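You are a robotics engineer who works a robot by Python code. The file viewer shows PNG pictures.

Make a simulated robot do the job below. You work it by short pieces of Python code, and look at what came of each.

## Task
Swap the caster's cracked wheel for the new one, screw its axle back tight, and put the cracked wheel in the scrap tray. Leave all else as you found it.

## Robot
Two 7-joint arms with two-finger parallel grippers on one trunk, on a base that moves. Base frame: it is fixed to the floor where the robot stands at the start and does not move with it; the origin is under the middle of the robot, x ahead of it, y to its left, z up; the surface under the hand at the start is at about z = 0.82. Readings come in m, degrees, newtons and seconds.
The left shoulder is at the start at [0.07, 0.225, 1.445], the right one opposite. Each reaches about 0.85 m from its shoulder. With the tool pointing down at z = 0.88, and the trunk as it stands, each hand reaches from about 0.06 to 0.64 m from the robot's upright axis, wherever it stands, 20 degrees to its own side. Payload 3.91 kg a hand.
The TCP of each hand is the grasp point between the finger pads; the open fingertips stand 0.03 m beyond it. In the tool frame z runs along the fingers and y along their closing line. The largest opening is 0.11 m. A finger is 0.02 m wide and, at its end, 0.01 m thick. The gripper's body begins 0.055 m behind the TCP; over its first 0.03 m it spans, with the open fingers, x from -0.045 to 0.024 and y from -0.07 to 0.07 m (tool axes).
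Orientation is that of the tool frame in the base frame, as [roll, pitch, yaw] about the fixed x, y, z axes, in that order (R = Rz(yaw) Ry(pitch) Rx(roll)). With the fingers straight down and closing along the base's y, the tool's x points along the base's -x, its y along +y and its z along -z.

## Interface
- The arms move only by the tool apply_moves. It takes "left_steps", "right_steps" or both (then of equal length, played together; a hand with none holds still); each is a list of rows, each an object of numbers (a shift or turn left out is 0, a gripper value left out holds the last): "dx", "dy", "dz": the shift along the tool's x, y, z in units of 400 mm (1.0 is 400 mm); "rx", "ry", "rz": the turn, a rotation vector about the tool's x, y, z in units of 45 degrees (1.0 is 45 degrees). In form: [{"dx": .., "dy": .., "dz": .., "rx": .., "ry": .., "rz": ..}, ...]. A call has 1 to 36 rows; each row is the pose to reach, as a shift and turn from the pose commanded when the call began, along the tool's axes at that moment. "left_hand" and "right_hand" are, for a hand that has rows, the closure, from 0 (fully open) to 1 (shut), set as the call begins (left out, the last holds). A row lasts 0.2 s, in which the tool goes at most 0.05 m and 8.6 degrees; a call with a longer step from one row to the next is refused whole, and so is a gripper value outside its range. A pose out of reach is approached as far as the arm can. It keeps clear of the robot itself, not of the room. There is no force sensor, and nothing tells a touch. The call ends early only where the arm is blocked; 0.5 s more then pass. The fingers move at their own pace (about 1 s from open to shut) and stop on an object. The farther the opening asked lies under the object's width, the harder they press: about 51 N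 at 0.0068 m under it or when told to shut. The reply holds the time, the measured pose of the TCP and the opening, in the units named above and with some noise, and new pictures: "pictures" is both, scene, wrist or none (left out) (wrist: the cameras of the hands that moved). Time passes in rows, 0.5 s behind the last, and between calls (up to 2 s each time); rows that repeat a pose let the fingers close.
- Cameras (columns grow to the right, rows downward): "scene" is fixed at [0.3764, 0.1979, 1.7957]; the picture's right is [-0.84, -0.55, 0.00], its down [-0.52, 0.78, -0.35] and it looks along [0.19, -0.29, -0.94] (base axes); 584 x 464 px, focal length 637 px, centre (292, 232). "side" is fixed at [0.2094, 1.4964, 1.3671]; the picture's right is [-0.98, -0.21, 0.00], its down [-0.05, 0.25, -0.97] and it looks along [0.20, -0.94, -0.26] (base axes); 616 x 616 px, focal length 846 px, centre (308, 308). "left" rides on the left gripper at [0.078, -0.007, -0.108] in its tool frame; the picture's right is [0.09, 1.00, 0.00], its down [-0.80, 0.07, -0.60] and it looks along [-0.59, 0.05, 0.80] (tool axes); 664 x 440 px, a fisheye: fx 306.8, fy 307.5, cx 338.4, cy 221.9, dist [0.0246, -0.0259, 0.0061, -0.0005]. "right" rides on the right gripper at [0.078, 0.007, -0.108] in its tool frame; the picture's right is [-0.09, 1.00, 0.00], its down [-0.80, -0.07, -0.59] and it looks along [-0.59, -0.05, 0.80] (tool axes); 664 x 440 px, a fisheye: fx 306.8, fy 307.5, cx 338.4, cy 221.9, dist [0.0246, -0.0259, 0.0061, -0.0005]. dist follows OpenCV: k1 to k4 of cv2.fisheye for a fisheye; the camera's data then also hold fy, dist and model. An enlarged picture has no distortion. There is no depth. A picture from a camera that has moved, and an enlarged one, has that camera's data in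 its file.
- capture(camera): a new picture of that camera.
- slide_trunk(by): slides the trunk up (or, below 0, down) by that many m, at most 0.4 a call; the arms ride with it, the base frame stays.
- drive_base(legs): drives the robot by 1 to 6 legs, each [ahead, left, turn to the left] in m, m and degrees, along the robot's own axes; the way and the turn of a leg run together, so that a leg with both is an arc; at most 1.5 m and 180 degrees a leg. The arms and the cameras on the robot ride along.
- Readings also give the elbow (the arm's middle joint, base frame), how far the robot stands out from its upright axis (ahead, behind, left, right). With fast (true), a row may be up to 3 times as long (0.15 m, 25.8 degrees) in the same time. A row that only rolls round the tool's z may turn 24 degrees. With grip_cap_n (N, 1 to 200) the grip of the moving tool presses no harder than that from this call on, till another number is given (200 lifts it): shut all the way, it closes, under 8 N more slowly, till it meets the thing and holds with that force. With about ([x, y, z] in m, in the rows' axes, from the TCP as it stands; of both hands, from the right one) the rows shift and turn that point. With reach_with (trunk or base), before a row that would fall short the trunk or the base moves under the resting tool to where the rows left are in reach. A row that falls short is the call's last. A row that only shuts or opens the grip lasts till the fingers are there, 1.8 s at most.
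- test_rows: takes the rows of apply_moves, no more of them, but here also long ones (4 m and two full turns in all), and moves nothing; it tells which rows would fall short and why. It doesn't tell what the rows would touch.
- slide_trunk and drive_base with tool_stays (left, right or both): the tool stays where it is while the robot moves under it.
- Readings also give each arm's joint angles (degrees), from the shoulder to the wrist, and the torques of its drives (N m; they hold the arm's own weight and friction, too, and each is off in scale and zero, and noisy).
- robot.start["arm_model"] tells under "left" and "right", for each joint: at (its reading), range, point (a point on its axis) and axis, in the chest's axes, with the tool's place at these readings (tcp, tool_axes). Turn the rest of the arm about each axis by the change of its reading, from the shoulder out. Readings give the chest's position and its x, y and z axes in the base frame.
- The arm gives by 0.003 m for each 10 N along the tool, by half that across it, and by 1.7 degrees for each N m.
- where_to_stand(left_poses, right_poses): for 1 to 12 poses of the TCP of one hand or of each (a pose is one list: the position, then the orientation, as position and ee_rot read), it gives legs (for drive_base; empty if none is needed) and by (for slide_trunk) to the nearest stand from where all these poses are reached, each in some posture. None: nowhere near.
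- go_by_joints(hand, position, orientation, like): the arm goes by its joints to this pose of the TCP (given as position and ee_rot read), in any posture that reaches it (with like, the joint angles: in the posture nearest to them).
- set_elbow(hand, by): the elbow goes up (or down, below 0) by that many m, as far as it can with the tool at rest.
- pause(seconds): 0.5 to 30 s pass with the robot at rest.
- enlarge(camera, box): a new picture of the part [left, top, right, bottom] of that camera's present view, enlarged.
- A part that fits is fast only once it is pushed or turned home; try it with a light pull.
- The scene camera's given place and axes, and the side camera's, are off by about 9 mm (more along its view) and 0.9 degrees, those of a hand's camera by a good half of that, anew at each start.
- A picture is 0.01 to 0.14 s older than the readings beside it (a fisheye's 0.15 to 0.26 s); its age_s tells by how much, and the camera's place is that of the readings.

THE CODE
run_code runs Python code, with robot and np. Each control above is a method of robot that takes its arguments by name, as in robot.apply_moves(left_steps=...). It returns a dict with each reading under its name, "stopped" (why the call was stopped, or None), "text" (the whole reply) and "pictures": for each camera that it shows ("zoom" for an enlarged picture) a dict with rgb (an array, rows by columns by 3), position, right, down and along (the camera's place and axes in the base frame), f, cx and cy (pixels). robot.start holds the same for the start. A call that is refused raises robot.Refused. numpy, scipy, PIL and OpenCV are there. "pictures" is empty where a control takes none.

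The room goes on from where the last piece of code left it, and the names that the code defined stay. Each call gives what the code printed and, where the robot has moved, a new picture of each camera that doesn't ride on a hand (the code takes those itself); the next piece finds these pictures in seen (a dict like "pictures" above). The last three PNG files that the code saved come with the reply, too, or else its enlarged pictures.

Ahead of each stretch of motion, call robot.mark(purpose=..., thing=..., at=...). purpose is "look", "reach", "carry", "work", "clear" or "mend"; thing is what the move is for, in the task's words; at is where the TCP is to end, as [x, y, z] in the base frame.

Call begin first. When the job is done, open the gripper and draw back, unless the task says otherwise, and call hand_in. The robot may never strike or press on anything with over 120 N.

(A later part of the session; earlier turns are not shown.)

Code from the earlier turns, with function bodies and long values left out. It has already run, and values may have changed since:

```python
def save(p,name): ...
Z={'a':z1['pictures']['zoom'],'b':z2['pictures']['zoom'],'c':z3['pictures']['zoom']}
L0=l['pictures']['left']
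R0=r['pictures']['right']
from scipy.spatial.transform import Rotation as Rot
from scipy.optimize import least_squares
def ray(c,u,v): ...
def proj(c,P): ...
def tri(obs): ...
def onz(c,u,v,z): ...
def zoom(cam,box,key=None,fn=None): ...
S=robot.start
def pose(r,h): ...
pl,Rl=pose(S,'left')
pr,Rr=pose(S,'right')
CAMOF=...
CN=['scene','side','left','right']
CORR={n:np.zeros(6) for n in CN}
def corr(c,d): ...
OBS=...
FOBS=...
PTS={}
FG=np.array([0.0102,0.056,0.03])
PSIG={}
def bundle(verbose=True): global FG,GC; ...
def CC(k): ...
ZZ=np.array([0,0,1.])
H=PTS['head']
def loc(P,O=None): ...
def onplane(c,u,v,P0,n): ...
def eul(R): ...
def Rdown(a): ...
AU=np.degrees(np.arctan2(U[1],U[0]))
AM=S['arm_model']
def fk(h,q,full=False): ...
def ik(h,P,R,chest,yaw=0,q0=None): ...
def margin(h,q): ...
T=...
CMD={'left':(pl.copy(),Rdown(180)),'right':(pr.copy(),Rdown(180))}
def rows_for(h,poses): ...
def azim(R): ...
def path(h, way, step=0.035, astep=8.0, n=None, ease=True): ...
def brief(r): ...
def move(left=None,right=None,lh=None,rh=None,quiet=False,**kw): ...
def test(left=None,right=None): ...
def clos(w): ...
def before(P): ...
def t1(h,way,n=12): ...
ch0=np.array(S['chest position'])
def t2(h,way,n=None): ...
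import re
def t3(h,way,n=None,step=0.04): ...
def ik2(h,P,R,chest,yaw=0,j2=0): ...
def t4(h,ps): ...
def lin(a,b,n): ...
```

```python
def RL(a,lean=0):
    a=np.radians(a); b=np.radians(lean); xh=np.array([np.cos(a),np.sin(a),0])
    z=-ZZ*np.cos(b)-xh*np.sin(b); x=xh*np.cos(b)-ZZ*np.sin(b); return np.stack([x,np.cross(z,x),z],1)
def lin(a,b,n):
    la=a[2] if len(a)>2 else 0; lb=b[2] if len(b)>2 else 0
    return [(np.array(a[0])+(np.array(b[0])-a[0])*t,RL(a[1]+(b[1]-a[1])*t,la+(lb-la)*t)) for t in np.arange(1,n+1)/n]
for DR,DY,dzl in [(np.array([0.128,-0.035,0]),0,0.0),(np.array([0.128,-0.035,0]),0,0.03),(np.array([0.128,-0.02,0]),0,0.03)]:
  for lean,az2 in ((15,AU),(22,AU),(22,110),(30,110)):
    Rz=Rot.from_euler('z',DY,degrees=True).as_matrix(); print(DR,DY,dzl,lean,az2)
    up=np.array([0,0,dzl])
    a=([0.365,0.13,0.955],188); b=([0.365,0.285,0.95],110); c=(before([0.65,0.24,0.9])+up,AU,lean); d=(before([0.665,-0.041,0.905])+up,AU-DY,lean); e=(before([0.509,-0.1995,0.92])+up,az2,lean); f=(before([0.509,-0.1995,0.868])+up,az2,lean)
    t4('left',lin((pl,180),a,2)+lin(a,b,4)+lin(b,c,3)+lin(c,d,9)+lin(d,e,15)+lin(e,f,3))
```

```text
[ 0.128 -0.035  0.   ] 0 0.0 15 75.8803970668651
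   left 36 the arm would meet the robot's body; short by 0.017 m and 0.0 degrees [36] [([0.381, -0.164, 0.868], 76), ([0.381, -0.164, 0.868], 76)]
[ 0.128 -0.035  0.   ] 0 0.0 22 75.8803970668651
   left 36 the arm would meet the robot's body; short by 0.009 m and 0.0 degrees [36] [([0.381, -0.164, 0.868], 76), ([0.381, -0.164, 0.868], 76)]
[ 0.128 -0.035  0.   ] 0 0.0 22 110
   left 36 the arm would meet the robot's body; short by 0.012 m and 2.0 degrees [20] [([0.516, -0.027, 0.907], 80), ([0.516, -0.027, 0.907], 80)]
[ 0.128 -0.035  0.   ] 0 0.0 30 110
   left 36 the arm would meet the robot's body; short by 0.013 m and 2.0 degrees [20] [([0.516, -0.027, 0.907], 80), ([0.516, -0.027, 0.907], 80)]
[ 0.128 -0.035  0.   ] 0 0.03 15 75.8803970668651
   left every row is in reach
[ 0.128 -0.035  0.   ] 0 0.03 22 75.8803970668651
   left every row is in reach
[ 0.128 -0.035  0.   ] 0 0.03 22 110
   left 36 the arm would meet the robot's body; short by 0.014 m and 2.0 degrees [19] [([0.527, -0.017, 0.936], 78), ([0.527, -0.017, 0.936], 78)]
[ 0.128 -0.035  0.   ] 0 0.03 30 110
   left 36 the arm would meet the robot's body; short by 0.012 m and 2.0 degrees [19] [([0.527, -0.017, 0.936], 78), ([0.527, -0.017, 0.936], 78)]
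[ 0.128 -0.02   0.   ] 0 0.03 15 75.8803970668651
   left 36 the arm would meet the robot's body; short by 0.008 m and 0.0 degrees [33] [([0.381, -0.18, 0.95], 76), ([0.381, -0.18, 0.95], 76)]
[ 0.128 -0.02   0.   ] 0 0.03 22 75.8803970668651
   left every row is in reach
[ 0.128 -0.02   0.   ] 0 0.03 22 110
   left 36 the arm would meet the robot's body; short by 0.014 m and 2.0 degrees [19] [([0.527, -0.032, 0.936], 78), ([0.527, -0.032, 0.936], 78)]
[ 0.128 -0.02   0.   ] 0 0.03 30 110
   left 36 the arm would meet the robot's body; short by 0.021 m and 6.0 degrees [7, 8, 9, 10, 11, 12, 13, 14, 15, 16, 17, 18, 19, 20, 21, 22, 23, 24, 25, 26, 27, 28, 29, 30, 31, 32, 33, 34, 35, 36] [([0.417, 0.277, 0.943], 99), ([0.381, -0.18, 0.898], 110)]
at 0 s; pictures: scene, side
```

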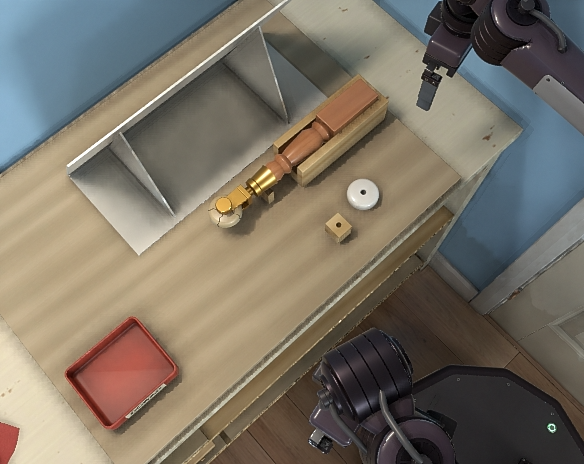

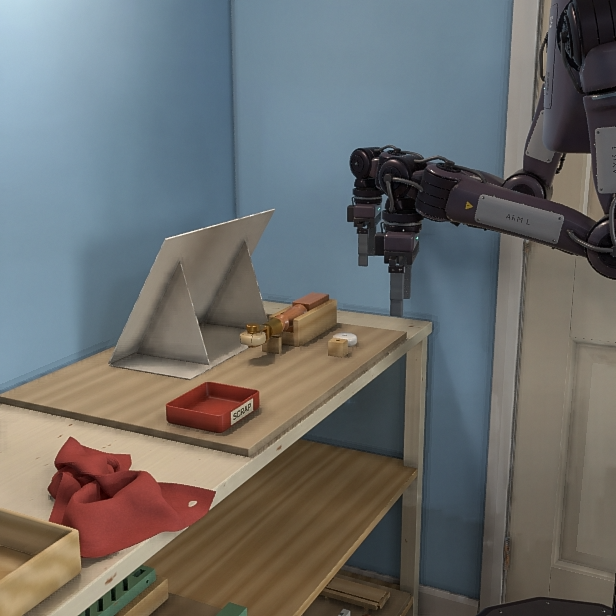

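```python
DR=np.array([0.128,-0.028,0]); DY=0; Rz=np.eye(3)
for dzr in (0,0.03):
  for azb,a0 in ((185,50),(170,50),(200,50),(185,70),(150,70)):
    A=before(H); A[2]=0.935+dzr; print(dzr,azb,a0)
    a=([0.495,-0.32,0.96],185); b=([0.50,-0.075,0.96],azb); c=(A+[0,0,0.02],a0+20); d=(A,a0)
    t4('right',lin((pr,180),a,2)+lin(a,b,7)+lin(b,c,7)+lin(c,d,2)+lin(d,(A,295),9)+lin((A,295),d,9))
```

```text
0 185 50
   right 36 the arm would meet the robot's body; short by 0.01 m and 16.0 degrees [11] [([0.511, -0.058, 0.959], 152), ([0.511, -0.058, 0.959], 152)]
0 170 50
   right 36 the arm would meet the robot's body; short by 0.004 m and 6.0 degrees [10] [([0.505, -0.066, 0.959], 156), ([0.505, -0.066, 0.959], 156)]
0 200 50
   right 36 the arm would meet the robot's body; short by 0.006 m and 12.0 degrees [11] [([0.511, -0.058, 0.959], 163), ([0.511, -0.058, 0.959], 163)]
0 185 70
   right 36 the arm would meet the robot's body; short by 0.01 m and 14.0 degrees [11] [([0.511, -0.058, 0.959], 158), ([0.511, -0.058, 0.959], 158)]
0 150 70
   right 36 the arm would meet the robot's body; short by 0.009 m and 8.0 degrees [10] [([0.505, -0.066, 0.959], 141), ([0.505, -0.066, 0.959], 141)]
0.03 185 50
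   right every row is in reach
0.03 170 50
   right every row is in reach
0.03 200 50
   right 36 the arm would meet the robot's body; short by 0.004 m and 6.0 degrees [11] [([0.511, -0.058, 0.967], 163), ([0.511, -0.058, 0.967], 163)]
0.03 185 70
   right every row is in reach
0.03 150 70
   right 36 the arm would meet the robot's body; short by 0.007 m and 6.0 degrees [10] [([0.505, -0.066, 0.964], 141), ([0.505, -0.066, 0.964], 141)]
at 0 s; pictures: scene, side
```

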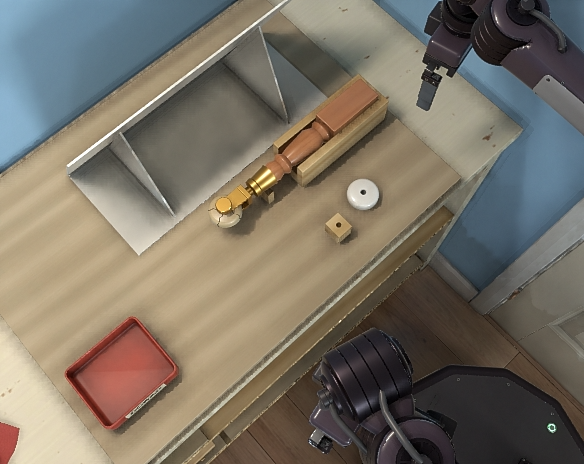

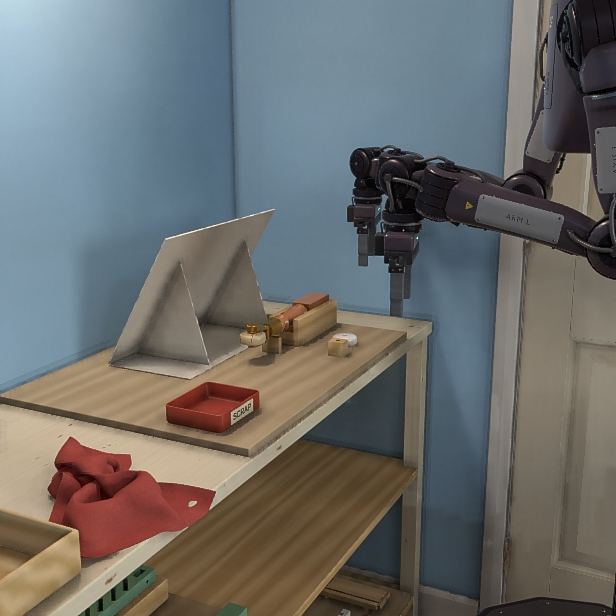

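```python
Pr=np.array([0.497,-0.085,0.962])
rp=path('right',[([0.493,-0.31,0.962],185),(Pr,180)],n=12); lp=path('left',[([0.365,0.13,0.955],188),([0.365,0.285,0.95],115)],n=12)
print(max(abs(np.diff([azim(R) for P,R in lp]))))
lp=path('left',[([0.365,0.13,0.955],188),([0.365,0.285,0.95],115)],n=14); rp=path('right',[([0.493,-0.31,0.962],185),(Pr,180)],n=14)
r=robot.test_rows(left_steps=rows_for('left',lp),right_steps=rows_for('right',rp)); print(r['text'], max(abs(np.diff([azim(R) for P,R in lp]))))
if 'short' not in r['text']:
    if max(abs(np.diff([azim(R) for P,R in lp])))>8.5:
        lp=path('left',[([0.365,0.13,0.955],188),([0.365,0.285,0.95],115)],n=15); rp=path('right',[([0.493,-0.31,0.962],185),(Pr,180)],n=15)
    robot.mark(purpose='reach',thing="the caster's axle",at=Pr.tolist())
    r=move(left=lp,right=rp,lh=clos(0.075),rh=clos(0.045),pictures='wrist')
    save(r['pictures']['right'],'r.png'); save(r['pictures']['left'],'l.png')
```

```text
8.98629529804154
every row is in reach 7.7165428288115265
left err mm [-0.2 -0.5 -0.8] deg [0.0906 0.0423 0.1   ]
right err mm [-0.4 -2.1  1.6] deg [ 0.   0.4 -0. ]
left [0.3648 0.2845 0.9492] [-180.0, -0.1, 115.1] w 0.0749 q [-10.7, -6.8, 23.4, 104.4, -47.6, -92.6, -41.7] tq [6.31, 1.76, -0.7, 6.98, 0.03, 0.02, -0.07]
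right [ 0.4966 -0.0871  0.9636] [180.0, -0.4, 180.0] w 0.0452 q [14.0, -4.6, -23.7, 77.7, 32.1, -92.9, -7.9] tq [13.85, -3.4, -0.79, 8.88, 0.08, -0.19, -0.09]
t 4.2 stopped None chest [0.0032, 0.0012, 1.4452] base [0.0028, 0.0008, 0.2]
at 4 s; pictures: scene, side, r.png, l.png
```

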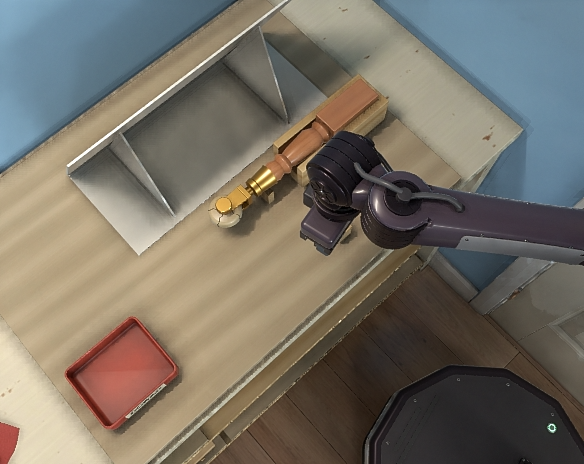

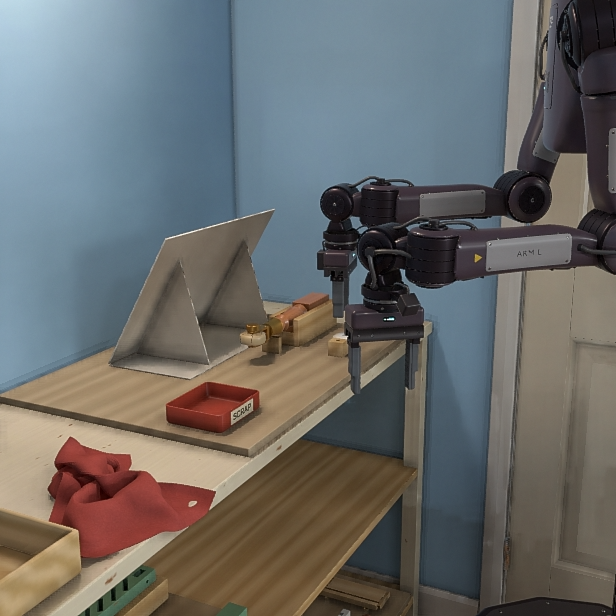

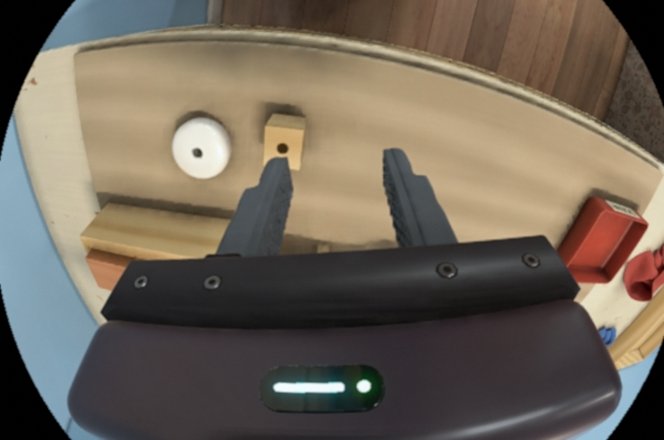

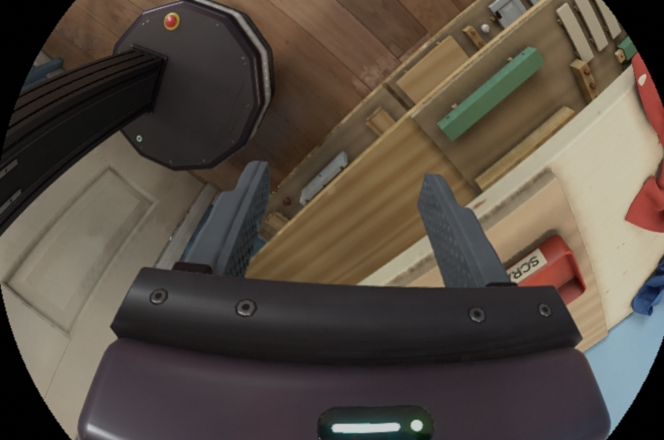

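```python
r1=r
def zz(cam,box,key,fn=None,grp=None):
    z=zoom(cam,box,key,fn); CAMOF[key]=cam
    if grp: PSIG[key]=grp
    return z
zz('right',[160,90,320,200],'r1a','a.png','r1')
zz('right',[240,125,430,235],'r1b','b.png','r1')
zz('side',[310,290,430,405],'d1','c.png')
for n in ['wh','bh','b--','b-+','B--','B-+','b++']: print(n,proj(CC('r1a'),PTS[n]))
print(r['stands out'])
```

```text
wh [218.1377 384.6741]
bh [535.8551 383.0113]
b-- [471.8275 299.4908]
b-+ [607.5261 320.4632]
B-- [498.7744 253.9475]
B-+ [619.3859 272.975 ]
b++ [596.4802 458.7938]
[0.543, 0.265, 0.379, 0.283]
at 4 s; pictures: a.png, b.png, c.png
```

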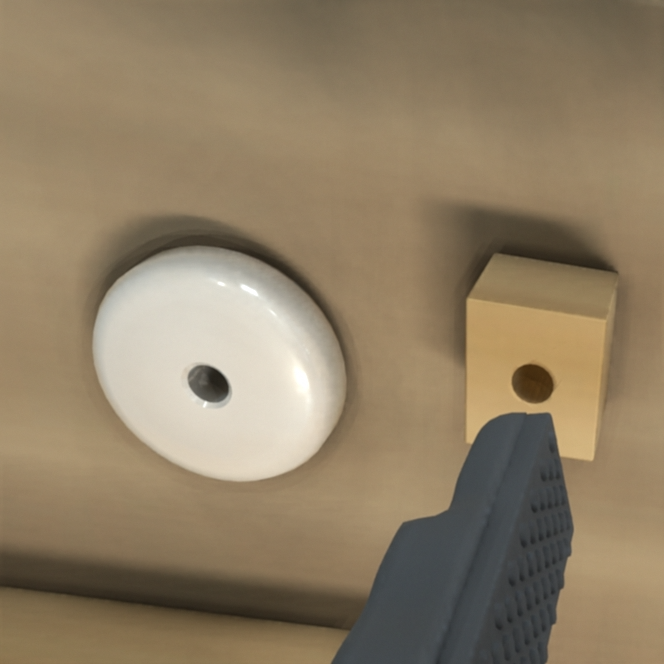

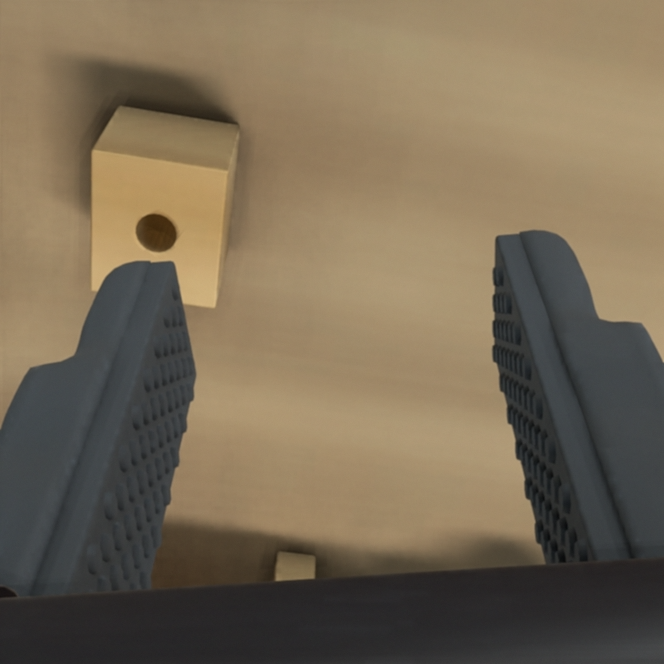

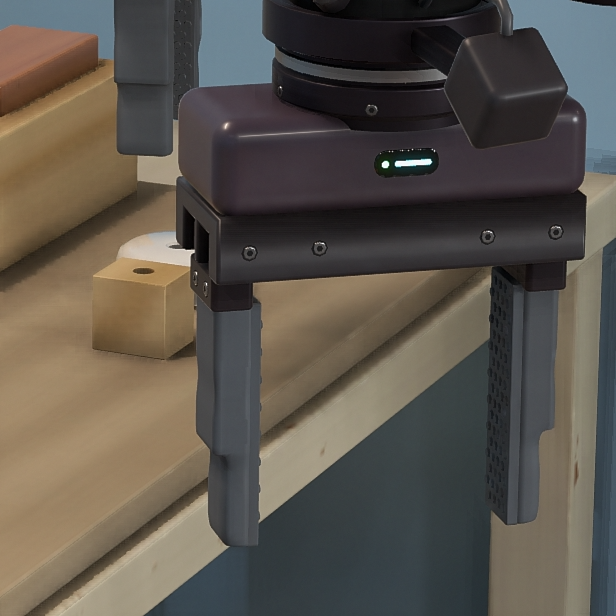

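```python
def add(key,d):
    for n,uv in d.items(): OBS.setdefault(n,[]).append((key,*uv))
add('r1a',{'wh':(209,385),'bh':(533,383),'b--':(467,298),'b-+':(606,319),'B--':(495,253),'B-+':(618,273),'b++':(593,460),'b+-':(467,443)})
def fobs(key,r,h,sx,sy,out,u,v,s):
    p,R=pose(r,h); w=r[h+'_grip_width']
    FOBS.append((key,(p+R[:,1]*sy*(w/2-0.055),R),sx,sy,out,u,v,s))
fobs('r1b',r1,'right',1,-1,0,174,261,3); fobs('r1b',r1,'right',-1,-1,0,196,374,3); fobs('r1b',r1,'right',1,1,0,497,236,3)
fobs('d1',r1,'left',1,1,0,258,545,2.5); fobs('d1',r1,'left',1,-1,0,507,525,2.5); fobs('d1',r1,'right',0,1,1,144,155,2.5)
for k in ('e','f','f2','r_f2'): PSIG[k]='r0'
PSIG['g']='l0'
bundle()
robot.mark(purpose='reach',thing="the caster's axle",at=[0.625,-0.113,0.962])
r=robot.drive_base(legs=[[0.126,-0.028,0]]); print(r['text']); r2=r
```

```text
rms 0.7059854874879267 fg [0.0097 0.0557 0.0297]
scene [ 7.2387  0.6922 -8.897 ] [-0.737  -0.7736 -0.2364]
side [-2.9304 -1.7924  0.9562] [ 0.1956 -0.3653  0.146 ]
left [-4.1066 -1.2249  6.7877] [-0.2594 -0.3517  0.2562]
right [-0.139   6.6103  6.3673] [-0.1894  0.1544 -0.1382]
bh [ 0.51   -0.1268  0.8664] [0.5051 0.5715 1.1397]
wh [ 0.5086 -0.2004  0.8554] [0.5384 0.6318 1.1888]
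head [ 0.6649 -0.0423  0.9137] [0.6337 0.7524 1.2724]
b+- [ 0.522  -0.1436  0.8664] [0.5247 0.5834 1.1558]
b-- [ 0.4914 -0.1363  0.8663] [0.4931 0.5704 1.1493]
b-+ [ 0.498  -0.1096  0.8663] [0.4983 0.5601 1.15  ]
b++ [ 0.5286 -0.1171  0.8663] [0.5255 0.5859 1.1578]
B-- [ 0.4912 -0.1362  0.8363] [0.5285 0.5954 1.1776]
B-+ [ 0.4978 -0.1097  0.8362] [0.538  0.5902 1.186 ]
B++ [ 0.5286 -0.1172  0.8363] [0.5708 0.6597 1.201 ]
c-+ [ 0.5993 -0.1606  0.8953] [0.5965 0.6    1.2014]
C-+ [ 0.5991 -0.1608  0.8362] [0.6409 0.6282 1.2202]
c-- [ 0.5533 -0.3441  0.8953] [0.7412 1.0901 1.2362]
C-- [ 0.5532 -0.3443  0.8363] [0.755  1.1013 1.2406]
l-+ [ 0.5938 -0.2414  0.9091] [0.7588 1.0209 1.3042]
l++ [ 0.6341 -0.2506  0.909 ] [0.8085 1.0636 1.33  ]
l-- [ 0.5693 -0.3354  0.9093] [0.7949 1.2146 1.33  ]
l+- [ 0.6107 -0.3461  0.9092] [0.857  1.2718 1.3361]
k- [ 0.6437 -0.0741  0.902 ] [0.6012 0.6926 1.2375]
k+ [ 0.6683 -0.0799  0.9019] [0.6624 0.7108 1.2901]
K- [ 0.6436 -0.0739  0.8746] [0.6416 0.7546 1.2772]
crack [ 0.6405 -0.0456  0.8791] [0.6287 0.757  1.2738]
[(('fing', 'r1b'), np.float64(-3.5)), (('fing', 'r1b'), np.float64(-2.4)), (('crack', 'b2'), np.float64(-2.3)), (('fing', 'r1b'), np.float64(-2.1)), (('crack', 'a2'), np.float64(-2.0)), (('fing', 'r1b'), np.float64(-2.0)), (('prior', 'left'), np.float64(1.9)), (('prior', 'right'), np.float64(1.9))]
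t: 6.1
left_position: [0.4925, 0.2577, 0.9498]
left_ee_rot: [-179.9, -0.1, 115.2]
left_grip_width: 0.0749
left_joint angles: [-10.6, -6.8, 23.3, 104.3, -47.5, -92.6, -41.7]
left_joint torques: [5.34, 0.9, -0.35, 7.37, -0.08, -0.01, -0.13]
left_elbow: [0.1591, 0.1719, 1.1469]
right_position: [0.6255, -0.1127, 0.9632]
right_ee_rot: [-179.9, 0.0, 179.9]
right_grip_width: 0.0452
right_joint angles: [13.9, -4.6, -23.9, 77.8, 32.1, -92.7, -7.8]
right_joint torques: [13.57, -3.5, -0.81, 8.77, 0.11, -0.19, -0.06]
right_elbow: [0.2847, -0.2195, 1.159]
trunk travel left (down, up): [-0.94, 0.0]
robot x, y, heading: [0.1252, -0.0304, 0.2]
stands out: [0.544, 0.265, 0.38, 0.283]
chest position: [0.1326, -0.0278, 1.4458]
chest axes: [[1.0, 0.0016, -0.0042], [-0.0016, 1.0, -0.0006], [0.0042, 0.0006, 1.0]]
at 6 s; pictures: scene, side
```

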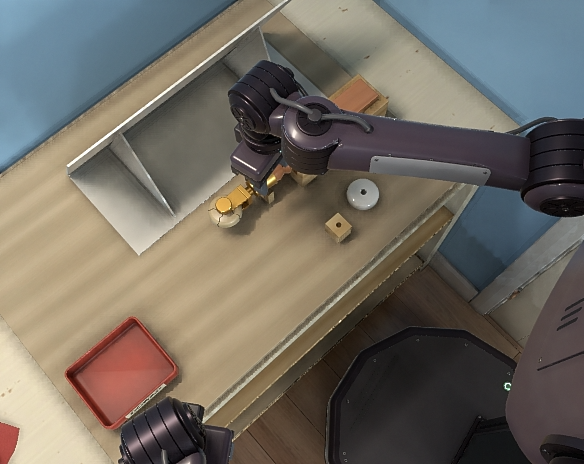

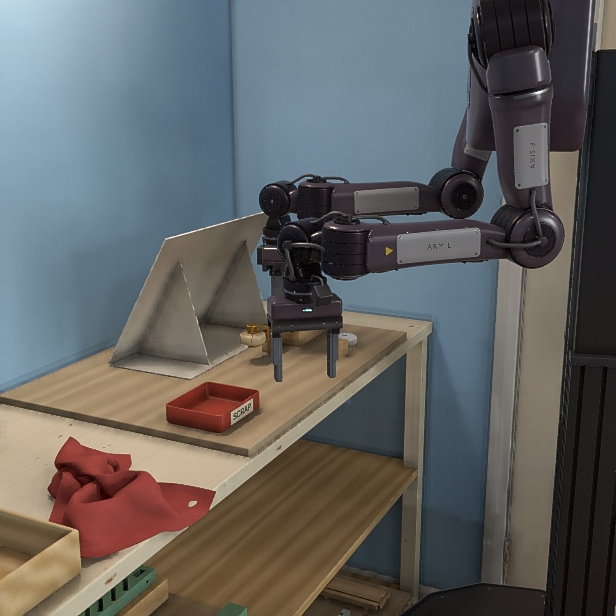

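```python
for h,a in (('left',115.1),('right',179.9)): CMD[h]=(np.array(r2[h+'_position']),Rdown(a))
p=robot.capture(camera='right')['pictures']['right']; save(p,'r.png'); Z['r2']=p; CAMOF['r2']='right'
def zat(cam,P,half,key,fn=None,grp=None):
    c=robot.capture(camera=cam)['pictures'][cam]
    u,v=proj(corr(c,CORR[cam]),P); h,w=c['rgb'].shape[:2]
    u=np.clip(u,half,w-half); v=np.clip(v,half,h-half)
    return zz(cam,[u-half,v-half,u+half,v+half],key,fn,grp)
zat('right',PTS['head']-[0,0.01,0.015],65,'r2a','a.png','r2')
zat('right',(PTS['bh']+PTS['wh'])/2,90,'r2b','b.png','r2')
for n in ['head','k-','k+','K-','crack']: print(n,proj(CC('r2a'),PTS[n]))
for n in ['wh','bh','b--','b-+','b++','b+-','B++']: print(n,proj(CC('r2b'),PTS[n]))
```

```text
head [397.9004 397.5258]
k- [159.4987 238.5322]
k+ [112.81   389.9644]
K- [130.2997 156.2466]
crack [326.4859 134.0144]
wh [181.8136 -15.7238]
bh [532.3025 -67.9434]
b-- [ 458.4415 -218.9026]
b-+ [ 616.056  -179.3552]
b++ [597.288   61.8434]
b+- [460.2897  31.6723]
B++ [605.1337  83.7088]
at 6 s; pictures: r.png, a.png, b.png
```

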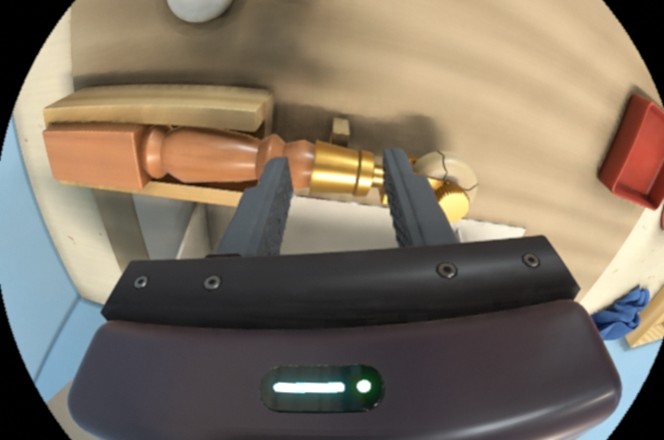

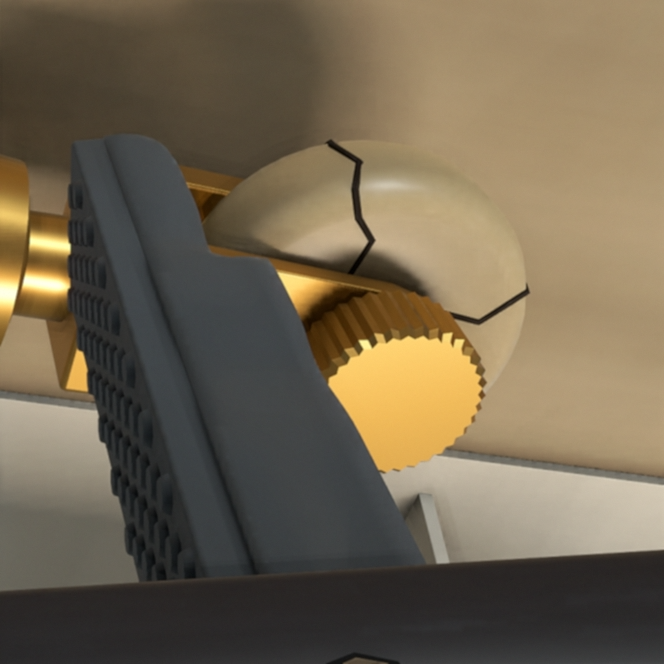

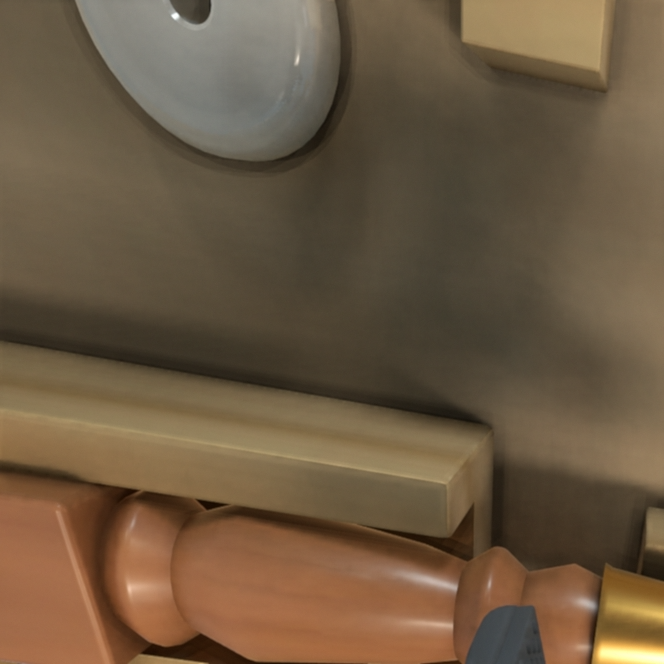

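```python
add('r2a',{'head':(402,404),'crack':(328,142)})
add('r2b',{'b++':(601,71),'b+-':(463,41),'B++':(606,91),'c-+':(447,484),'C-+':(493,428),'l-+':(59,505)})
OBS['crack']=[o for o in OBS['crack'] if o[0]!='b2']
add('r2a',{'crack2':(528,291)}); add('a2',{'crack2':(176,397)}); add('b2',{'crack2':(263,412)})
bundle(False); H=PTS['head'].copy(); print(H,PTS['crack2'],GC)
Hh=np.array([H[0],H[1],0.956])
def lin_ease(a,b,n):
    t=np.arange(1,n+1)/n; t=t-0.18*np.sin(2*np.pi*t)/(2*np.pi)
    la=a[2] if len(a)>2 else 0; lb=b[2] if len(b)>2 else 0
    return [(np.array(a[0])+(np.array(b[0])-a[0])*s,RL(a[1]+(b[1]-a[1])*s,la+(lb-la)*s)) for s in t]
for a0 in (50,60):
    rp=lin_ease((CMD['right'][0],179.9),(Hh,a0),18)
    t4('right',rp+lin((Hh,a0),(Hh-[0,0,0.022],a0),2)+lin((Hh-[0,0,0.022],a0),(Hh-[0,0,0.022],295),8)+lin((Hh-[0,0,0.022],295),(Hh-[0,0,0.022],a0),8))
```

```text
[ 0.6649 -0.0419  0.9139] [ 0.6583 -0.0151  0.8838] {'l0': array([ 0.    ,  0.0001, -0.    , -0.0007, -0.0002, -0.0001]), 'r0': array([-0.0001,  0.0001,  0.0001, -0.0022,  0.0002, -0.0002]), 'r1': array([ 0.0001,  0.    ,  0.0002, -0.0002,  0.0007,  0.0001]), 'r2': array([-0.0001, -0.0003, -0.0001,  0.0028, -0.0011, -0.0011])}
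   right every row is in reach
   right every row is in reach
at 6 s; pictures: scene, side
```

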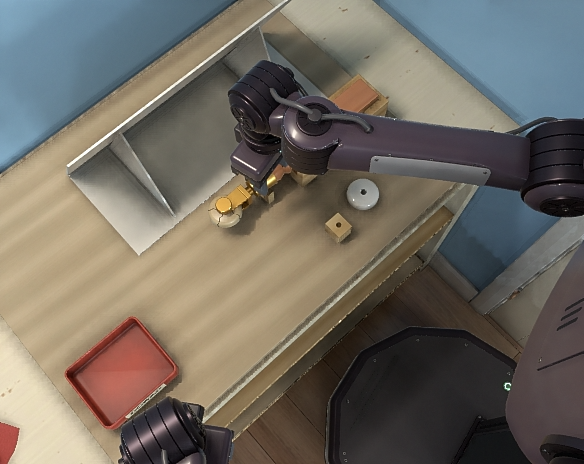

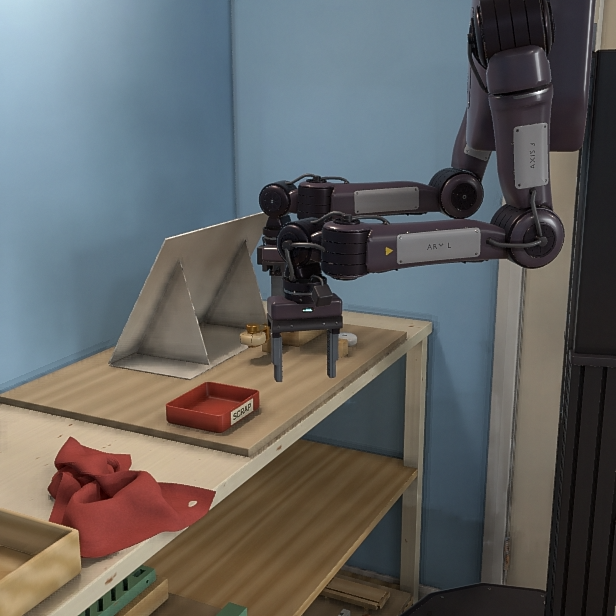

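```python
rp=lin_ease((CMD['right'][0],179.9),(Hh,50),18)
robot.mark(purpose='reach',thing="the caster's axle",at=Hh.tolist())
r3=move(right=rp,rh=clos(0.038))
zat('right',H-[0,0,0.005],75,'r3a','a.png','r3')
zat('side',H,32,'d3','b.png')
for n in ['head','k-','k+','crack','crack2']: print(n,proj(CC('r3a'),PTS[n]))
```

```text
right err mm [-2.4908 -2.5726  0.    ] deg [-0.435   0.1039  0.0007]
left [0.4917 0.2584 0.9491] [-179.9, -0.1, 115.2] w 0.0749 q [-10.6, -6.8, 23.4, 104.4, -47.6, -92.7, -41.7] tq [6.08, 1.21, -0.68, 7.39, -0.02, 0.0, -0.05]
right [ 0.6624 -0.0445  0.956 ] [179.8, 0.4, 50.0] w 0.0382 q [24.6, -9.3, -21.3, 61.2, -10.8, -87.3, 163.9] tq [16.79, -5.08, -0.03, 9.1, -0.09, -0.09, -0.11]
t 12.7 stopped None chest [0.1313, -0.0256, 1.4455] base [0.1252, -0.0304, 0.2]
head [333.2639 373.771 ]
k- [378.8979 569.0602]
k+ [525.8271 494.6872]
crack [238.7248 404.5877]
crack2 [166.2432 190.1032]
at 13 s; pictures: scene, side, a.png, b.png
```

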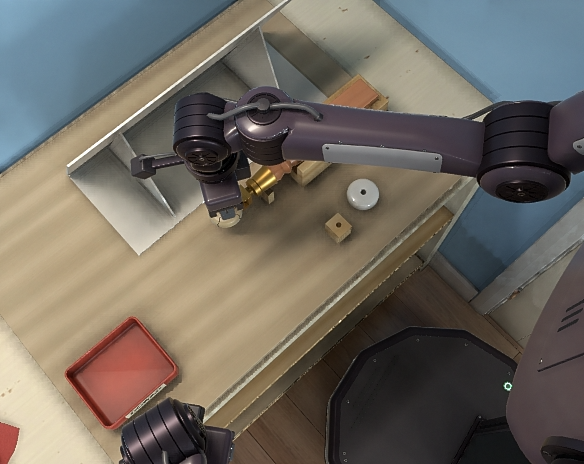

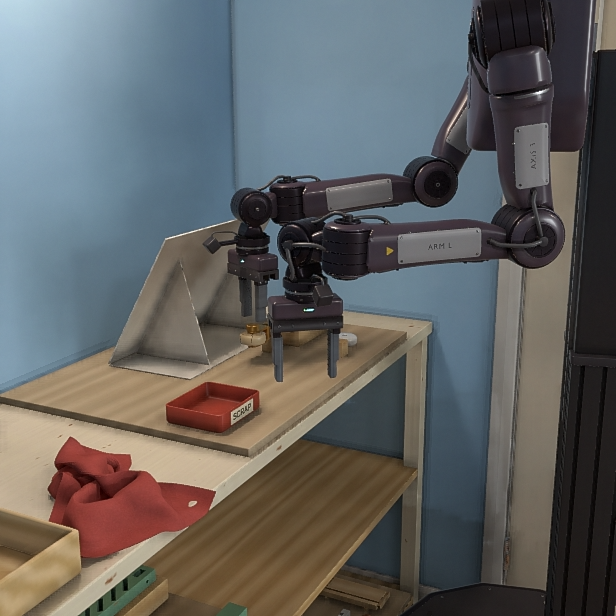

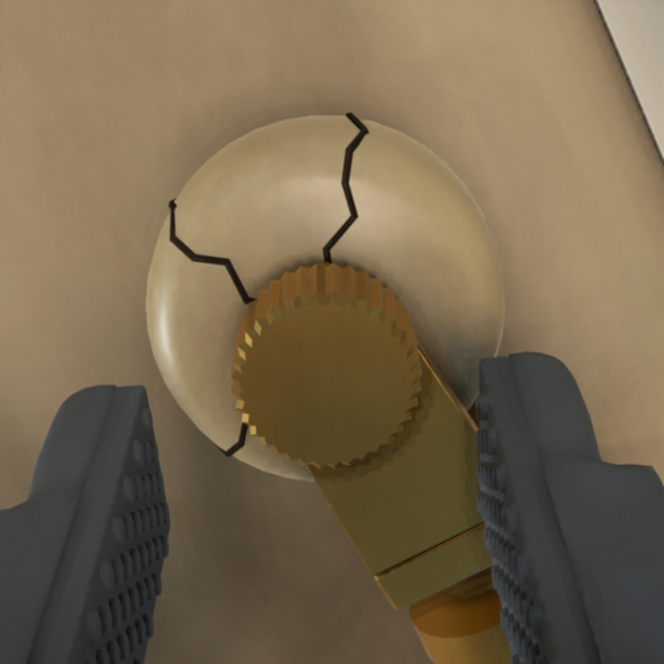

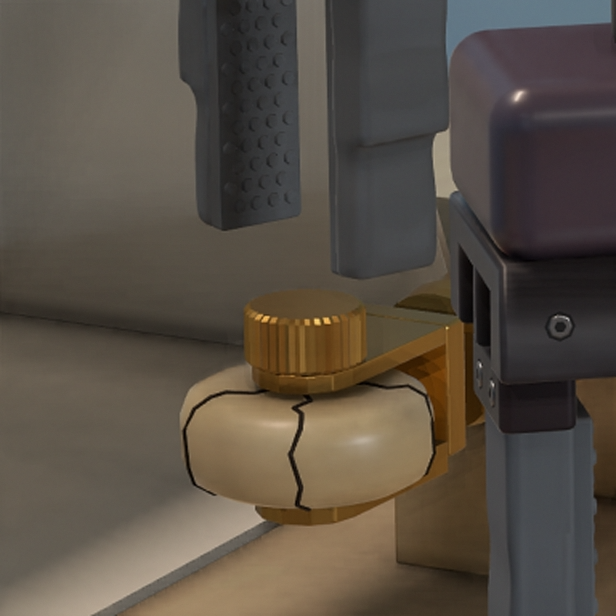

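```python
def camM(c): return np.stack([c['right'],c['down'],c['along']],1).astype(float)
MT={};OT={}
for h,prs in (('left',[(L0,S),(r1['pictures']['left'],r1)]),('right',[(R0,S),(r1['pictures']['right'],r1)])):
    Ms=[];Os=[]
    for c,r in prs:
        p,R=pose(r,h); Ms.append(R.T@camM(c)); Os.append(R.T@(c['position']-p)); print(h,Os[-1],Ms[-1].T.ravel())
    MT[h]=Rot.from_matrix(Ms).mean().as_matrix(); OT[h]=np.mean(Os,0)
def tcp_of(c,h):
    R=Rot.from_matrix(camM(c)@MT[h].T).as_matrix(); return np.array(c['position'])-R@OT[h],R
def now(h):
    c=robot.capture(camera=h)['pictures'][h]; p,R=tcp_of(c,h)
    print(h,'now',p,'err mm',(p-CMD[h][0])*1000,'deg',np.degrees(Rot.from_matrix(R@CMD[h][1].T).as_rotvec()),'age',c['age_s']); return p,R
print(tcp_of(Z['r3a'],'right')[0])
for i in range(4): now('right')
now('left')
```

```text
left [ 0.0781 -0.0064 -0.1079] [ 0.0875  0.9961 -0.0036 -0.8006  0.0683 -0.5954 -0.5928  0.055   0.8035]
left [ 0.0787 -0.0065 -0.1084] [ 0.0866  0.9962  0.0017 -0.8008  0.0706 -0.5948 -0.5927  0.0502  0.8039]
right [ 0.0787  0.0073 -0.1075] [-0.0862  0.9963  0.0015 -0.801  -0.0684 -0.5947 -0.5924 -0.0525  0.804 ]
right [ 0.0782  0.0085 -0.1094] [-0.0895  0.996  -0.0013 -0.8    -0.0727 -0.5956 -0.5934 -0.0523  0.8032]
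[ 0.6607 -0.0428  0.9561]
right now [ 0.6607 -0.0428  0.9561] err mm [-4.1865 -0.8797  0.0649] deg [-0.1711  0.0037  0.1656] age 0.175
right now [ 0.6607 -0.0428  0.9561] err mm [-4.1865 -0.8797  0.0649] deg [-0.1711  0.0037  0.1656] age 0.175
right now [ 0.6607 -0.0428  0.9561] err mm [-4.1865 -0.8797  0.0649] deg [-0.1711  0.0037  0.1656] age 0.175
right now [ 0.6607 -0.0428  0.9561] err mm [-4.1865 -0.8797  0.0649] deg [-0.1711  0.0037  0.1656] age 0.175
left now [0.4907 0.2584 0.9498] err mm [-1.7718  0.7283  0.0272] deg [0.0649 0.1289 0.0643] age 0.239
at 13 s; pictures: none, as the robot has not moved
```

```python
for h,s in (('left',1),('right',-1)):
    M=np.array([[0.0875*s,0.9962,0],[-0.8006,0.0703*s,-0.595],[-0.5927,0.052*s,0.8037]]).T
    MT[h]=Rot.from_matrix(M).as_matrix(); OT[h]=np.array([0.0783,-0.0068*s,-0.108])
def fob(key,h,w,sx,sy,out,u,v,s,src=None):
    p,R=tcp_of(Z[src or key],h)
    FOBS.append((key,(p+R[:,1]*sy*(w/2-0.055),R),sx,sy,out,u,v,s))
FOBS.clear()
for a in [('l_f1','left',.11,1,-1,0,425,125,3),('l_f1','left',.11,-1,-1,0,446,274,3),('l_f2','left',.11,1,1,0,136,156,3),('l_f2','left',.11,-1,1,0,91,287,3),
('r_f1','right',.11,1,-1,0,441,141,3),('r_f1','right',.11,-1,-1,0,487,281,3),('r_f2','right',.11,1,1,0,117,152,3),('r_f2','right',.11,-1,1,0,95,294,3),
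('d_f','left',.11,0,1,1,343.5,540,2.5,'g'),('d_f','left',.11,1,-1,0,422,443,2.5,'g'),('d_f','right',.11,0,1,1,157,260,2.5,'e'),('s_rf','right',.11,0,1,1,241,391,5,'e'),
('r1b','right',.0452,1,-1,0,174,261,3),('r1b','right',.0452,-1,-1,0,196,374,3),('r1b','right',.0452,1,1,0,497,236,3),('d1','right',.0452,0,1,1,144,155,2.5,'r1a'),
('r3a','right',.0382,1,-1,0,145,385,3),('r3a','right',.0382,-1,-1,0,170,522,4),('r3a','right',.0382,1,1,0,482,358,3),
('d3','right',.0382,1,1,0,224,230,2.5,'r3a'),('d3','right',.0382,-1,1,0,300,215,2.5,'r3a'),('d3','right',.0382,1,-1,0,333,274,2.5,'r3a')]: fob(*a)
fobs('d1',r1,'left',1,1,0,258,545,2.5); fobs('d1',r1,'left',1,-1,0,507,525,2.5)
add('r3a',{'head':(328,380),'crack2':(172,204),'k-':(375,576)}); add('d3',{'head':(305,307),'crack2':(307,509)})
bundle()
p,R=now('right'); c=CC('r3a')
Ph=onz(c,328,380,PTS['head'][2]); print('head from this view',Ph,'rel',(Ph-p)*1000,'tool',R.T@(Ph-p)*1000)
```

```text
rms 2.2643245797732154 fg [0.0097 0.0559 0.0297]
scene [ 3.6255  2.947  -5.2541] [-0.6345 -0.5276 -0.2954]
side [-4.9583 -1.5571  3.8026] [ 0.1982 -0.279   0.125 ]
left [-2.9101 -0.8143  6.5024] [-0.1984 -0.4487  0.3278]
right [0.8904 6.8931 6.2387] [ 0.0237  0.0006 -0.2874]
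bh [ 0.5094 -0.1266  0.8665] [0.3554 0.4216 1.0471]
wh [ 0.508  -0.2002  0.8556] [0.4002 0.4849 1.1076]
head [ 0.664  -0.042   0.9134] [0.2779 0.3948 1.0345]
b+- [ 0.5214 -0.1435  0.8665] [0.3468 0.4034 1.0622]
b-- [ 0.4909 -0.1361  0.8665] [0.3513 0.4228 1.0625]
b-+ [ 0.4975 -0.1094  0.8664] [0.348  0.4124 1.0594]
b++ [ 0.5281 -0.1169  0.8664] [0.3377 0.3938 1.0598]
B-- [ 0.4906 -0.1361  0.8364] [0.3746 0.4449 1.0645]
B-+ [ 0.4972 -0.1096  0.8363] [0.3854 0.4455 1.0842]
B++ [ 0.5279 -0.1174  0.8363] [0.3834 0.4699 1.0875]
c-+ [ 0.5985 -0.1601  0.8952] [0.3455 0.3812 1.0595]
C-+ [ 0.5983 -0.1604  0.8363] [0.3936 0.4319 1.0811]
c-- [ 0.5525 -0.3437  0.8952] [0.5965 1.0003 1.1075]
C-- [ 0.5523 -0.3439  0.8364] [0.6084 1.0125 1.1203]
l-+ [ 0.5925 -0.2407  0.9092] [0.4648 0.7243 1.1456]
l++ [ 0.6331 -0.25    0.909 ] [0.5883 0.972  1.1663]
l-- [ 0.5685 -0.3347  0.9093] [0.6476 1.1224 1.1825]
l+- [ 0.6098 -0.3454  0.9092] [0.6596 1.1728 1.178 ]
k- [ 0.6428 -0.0739  0.9019] [0.2823 0.3987 1.0299]
k+ [ 0.6671 -0.0798  0.9018] [0.3761 0.4399 1.0803]
K- [ 0.6427 -0.0738  0.8745] [0.3401 0.5208 1.0571]
crack [ 0.639  -0.0462  0.8798] [0.3464 0.4248 1.0788]
crack2 [ 0.6572 -0.0163  0.8798] [0.348  0.4735 1.1117]
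[(('crack2', 'r2a'), np.float64(-35.1)), (('crack2', 'r2a'), np.float64(-11.5)), (('crack2', 'a2'), np.float64(4.8)), (('crack2', 'b2'), np.float64(-4.4)), (('crack2', 'b2'), np.float64(-3.6)), (('crack2', 'r3a'), np.float64(-3.3)), (('crack2', 'd3'), np.float64(-2.5)), (('crack2', 'a2'), np.float64(2.3))]
right now [ 0.6616 -0.0434  0.9565] err mm [-3.3228 -1.4533  0.4882] deg [-0.1756  0.0176  0.1442] age 0.175
head from this view [ 0.6642 -0.0424  0.9134] rel [  2.6671   0.9877 -43.0941] tool [ 2.5772  1.3398 43.0901]
at 13 s; pictures: none, as the robot has not moved
```

```python
del OBS['crack2']; PTS.pop('crack2'); bundle(False); print({n:(CORR[n][:3]*1000,np.degrees(CORR[n][3:])) for n in CN},FG)
H=PTS['head'].copy(); c=CC('r3a'); Ph=onz(c,328,380,H[2]); print(H,Ph,PTS['k-'])
p,R=now('right')
G=CMD['right'][0]+np.array([Ph[0]-p[0],Ph[1]-p[1],PTS['k-'][2]+0.002+0.0297-p[2]]); print(G)
robot.mark(purpose='reach',thing="the caster's axle",at=G.tolist())
r4=move(right=lin_ease((CMD['right'][0],50),(G,50),3))
now('right')
zat('right',H-[0,0,0.005],75,'r4a','a.png','r4')
zat('side',H,26,'d4','b.png')
p,R=tcp_of(Z['r4a'],'right'); print('axis at head top',proj(CC('r4a'),p+R[:,2]*(p[2]-H[2])),'head',proj(CC('r4a'),H))
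```

```text
{'scene': (array([ 5.6059,  2.6828, -6.2606]), array([-0.6464, -0.6665, -0.1852])), 'side': (array([-3.9573, -1.0108,  4.2309]), array([ 0.217 , -0.3179,  0.127 ])), 'left': (array([-3.0488, -0.9244,  6.4486]), array([-0.2423, -0.4015,  0.3251])), 'right': (array([0.5064, 6.6758, 6.1022]), array([-0.0729,  0.1253, -0.2059]))} [0.0097 0.0559 0.0297]
[ 0.6642 -0.0418  0.9139] [ 0.6644 -0.0423  0.9139] [ 0.6429 -0.0738  0.9023]
right now [ 0.6616 -0.0434  0.9565] err mm [-3.3228 -1.4533  0.4882] deg [-0.1756  0.0176  0.1442] age 0.175
[ 0.6677 -0.0408  0.9335]
right err mm [-2.291  -1.3743  0.4327] deg [-0.435   0.1039  0.0007]
left [0.4918 0.2584 0.9491] [-180.0, -0.1, 115.2] w 0.0749 q [-10.6, -6.8, 23.4, 104.4, -47.6, -92.7, -41.7] tq [5.68, 1.26, -0.81, 7.09, -0.02, 0.02, -0.04]
right [ 0.6654 -0.0422  0.9339] [179.8, 0.4, 50.0] w 0.0382 q [26.1, -9.6, -21.9, 55.5, -9.7, -83.1, 163.3] tq [17.08, -5.14, 0.11, 9.02, -0.14, -0.01, -0.13]
t 13.8 stopped None chest [0.1314, -0.0256, 1.4455] base [0.1252, -0.0304, 0.2]
right now [ 0.6656 -0.0425  0.9343] err mm [-2.1321 -1.7121  0.859 ] deg [-0.2756  0.059   0.1121] age 0.185
axis at head top [346.2591 365.7141] head [332.9379 368.7307]
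at 14 s; pictures: scene, side, a.png, b.png
```

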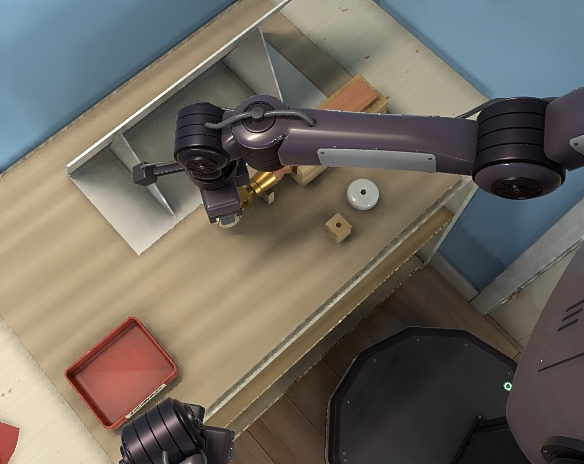

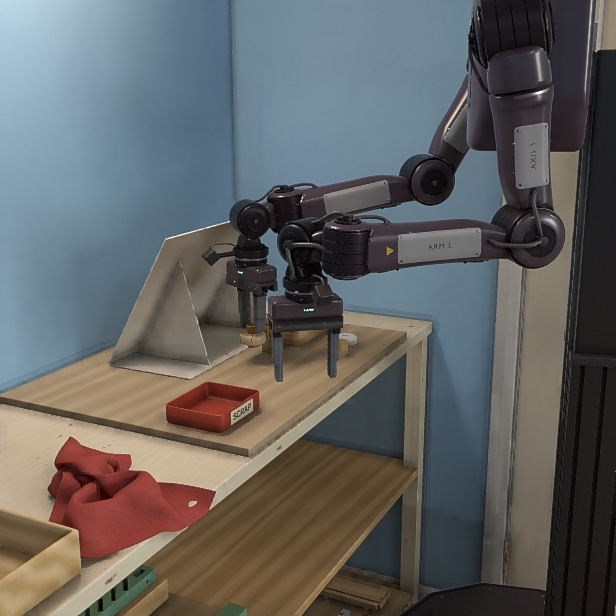

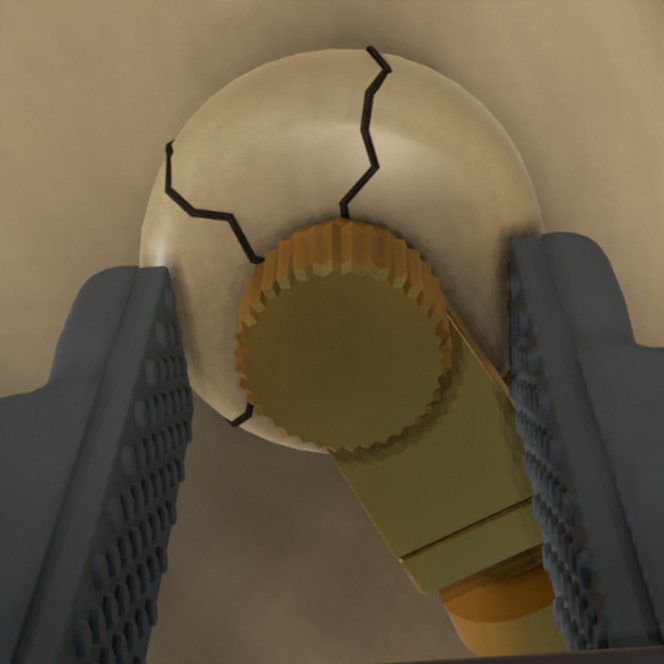

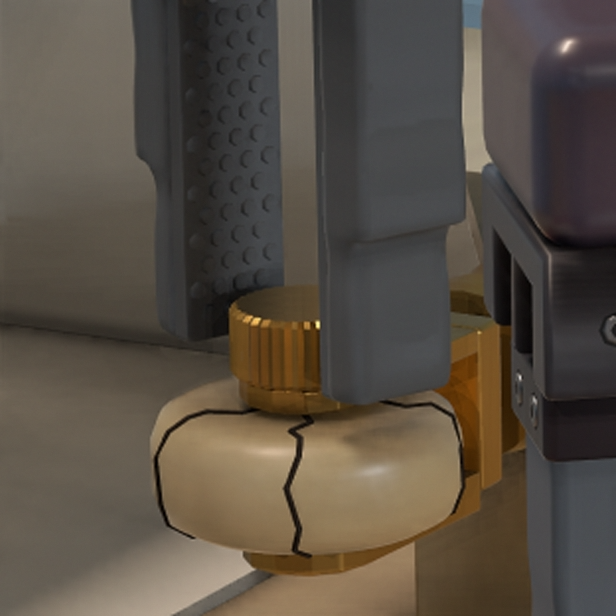

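```python
def roll(h,a1,dz=0.0,maxstep=22.0,hold=0,a0=None):
    P0,R0_=CMD[h]; a0=azim(R0_) if a0 is None else a0
    n=max(1,int(np.ceil(abs(a1-a0)/maxstep*1.25)))
    t=np.arange(1,n+1)/n; t=t-0.25*np.sin(2*np.pi*t)/(2*np.pi)
    return [(P0.copy(),R0_)]*hold+[(P0+[0,0,dz*s],Rdown(a0+(a1-a0)*s)) for s in t]
def rows_for(h,poses):
    P0,R0_=CMD[h]; out=[]; prev=np.zeros(3)
    for P,R in poses:
        d=R0_.T@(np.array(P)-P0)/0.4; rv=np.degrees(Rot.from_matrix(R0_.T@R).as_rotvec())
        n=np.linalg.norm(rv)
        if n>1e-6:
            alt=rv*(n-360)/n
            if np.linalg.norm(alt-prev)<np.linalg.norm(rv-prev): rv=alt
        prev=rv; rv=rv/45
        out.append({k:round(float(v),7) for k,v in zip(('dx','dy','dz','rx','ry','rz'),list(d)+list(rv))})
    return out
st=roll('right',290)
print([round(x['rz']*45) for x in rows_for('right',st)])
ok=t4('right',st)
if ok:
    robot.mark(purpose='work',thing="the caster's axle",at=G.tolist())
    r5=move(right=[CMD['right']],rh=1.0)
    r6=move(right=roll('right',290))
    now('right')
    zat('right',H-[0,0,0.005],75,'r6a','a.png','r6')
    zat('side',H,26,'d6','b.png')
```

```text
[-13, -27, -42, -59, -78, -99, -120, -141, -162, -181, -198, -213, -227, -240]
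   right every row is in reach
right err mm [-2.591  -0.6743 -0.2673] deg [-0.4352  0.1031  0.2007]
left [0.4917 0.2584 0.9491] [-179.9, 0.0, 115.2] w 0.0749 q [-10.6, -6.8, 23.4, 104.4, -47.6, -92.7, -41.7] tq [6.07, 1.23, -0.78, 7.04, 0.01, 0.01, -0.07]
right [ 0.6651 -0.0415  0.9332] [179.8, 0.4, 50.2] w 0.0232 q [26.2, -9.6, -22.0, 55.3, -9.6, -83.1, 163.3] tq [17.24, -4.59, -0.25, 9.08, 0.07, -0.03, -0.07]
t 14.5 stopped None chest [0.1313, -0.0256, 1.4455] base [0.1252, -0.0304, 0.2]
right err mm [-2.191  -0.7743  0.2327] deg [-0.2909  0.213   0.1995]
left [0.4914 0.258  0.9492] [-180.0, 0.0, 115.2] w 0.0749 q [-10.7, -6.7, 23.3, 104.3, -47.6, -92.5, -41.6] tq [6.31, 1.8, -0.81, 6.84, 0.01, -0.01, -0.05]
right [ 0.6655 -0.0416  0.9337] [179.7, -0.2, -69.8] w 0.0228 q [53.3, -2.7, -60.7, 32.6, -68.0, -42.5, -3.5] tq [21.28, -2.58, 3.81, 5.15, 0.38, 0.05, -0.13]
t 17.7 stopped None chest [0.1299, -0.0272, 1.4461] base [0.1252, -0.0304, 0.2]
right now [ 0.6662 -0.0423  0.9348] err mm [-1.5269 -1.4749  1.2951] deg [-0.3589  0.0979  0.3496] age 0.184
at 18 s; pictures: scene, side, a.png, b.png
```

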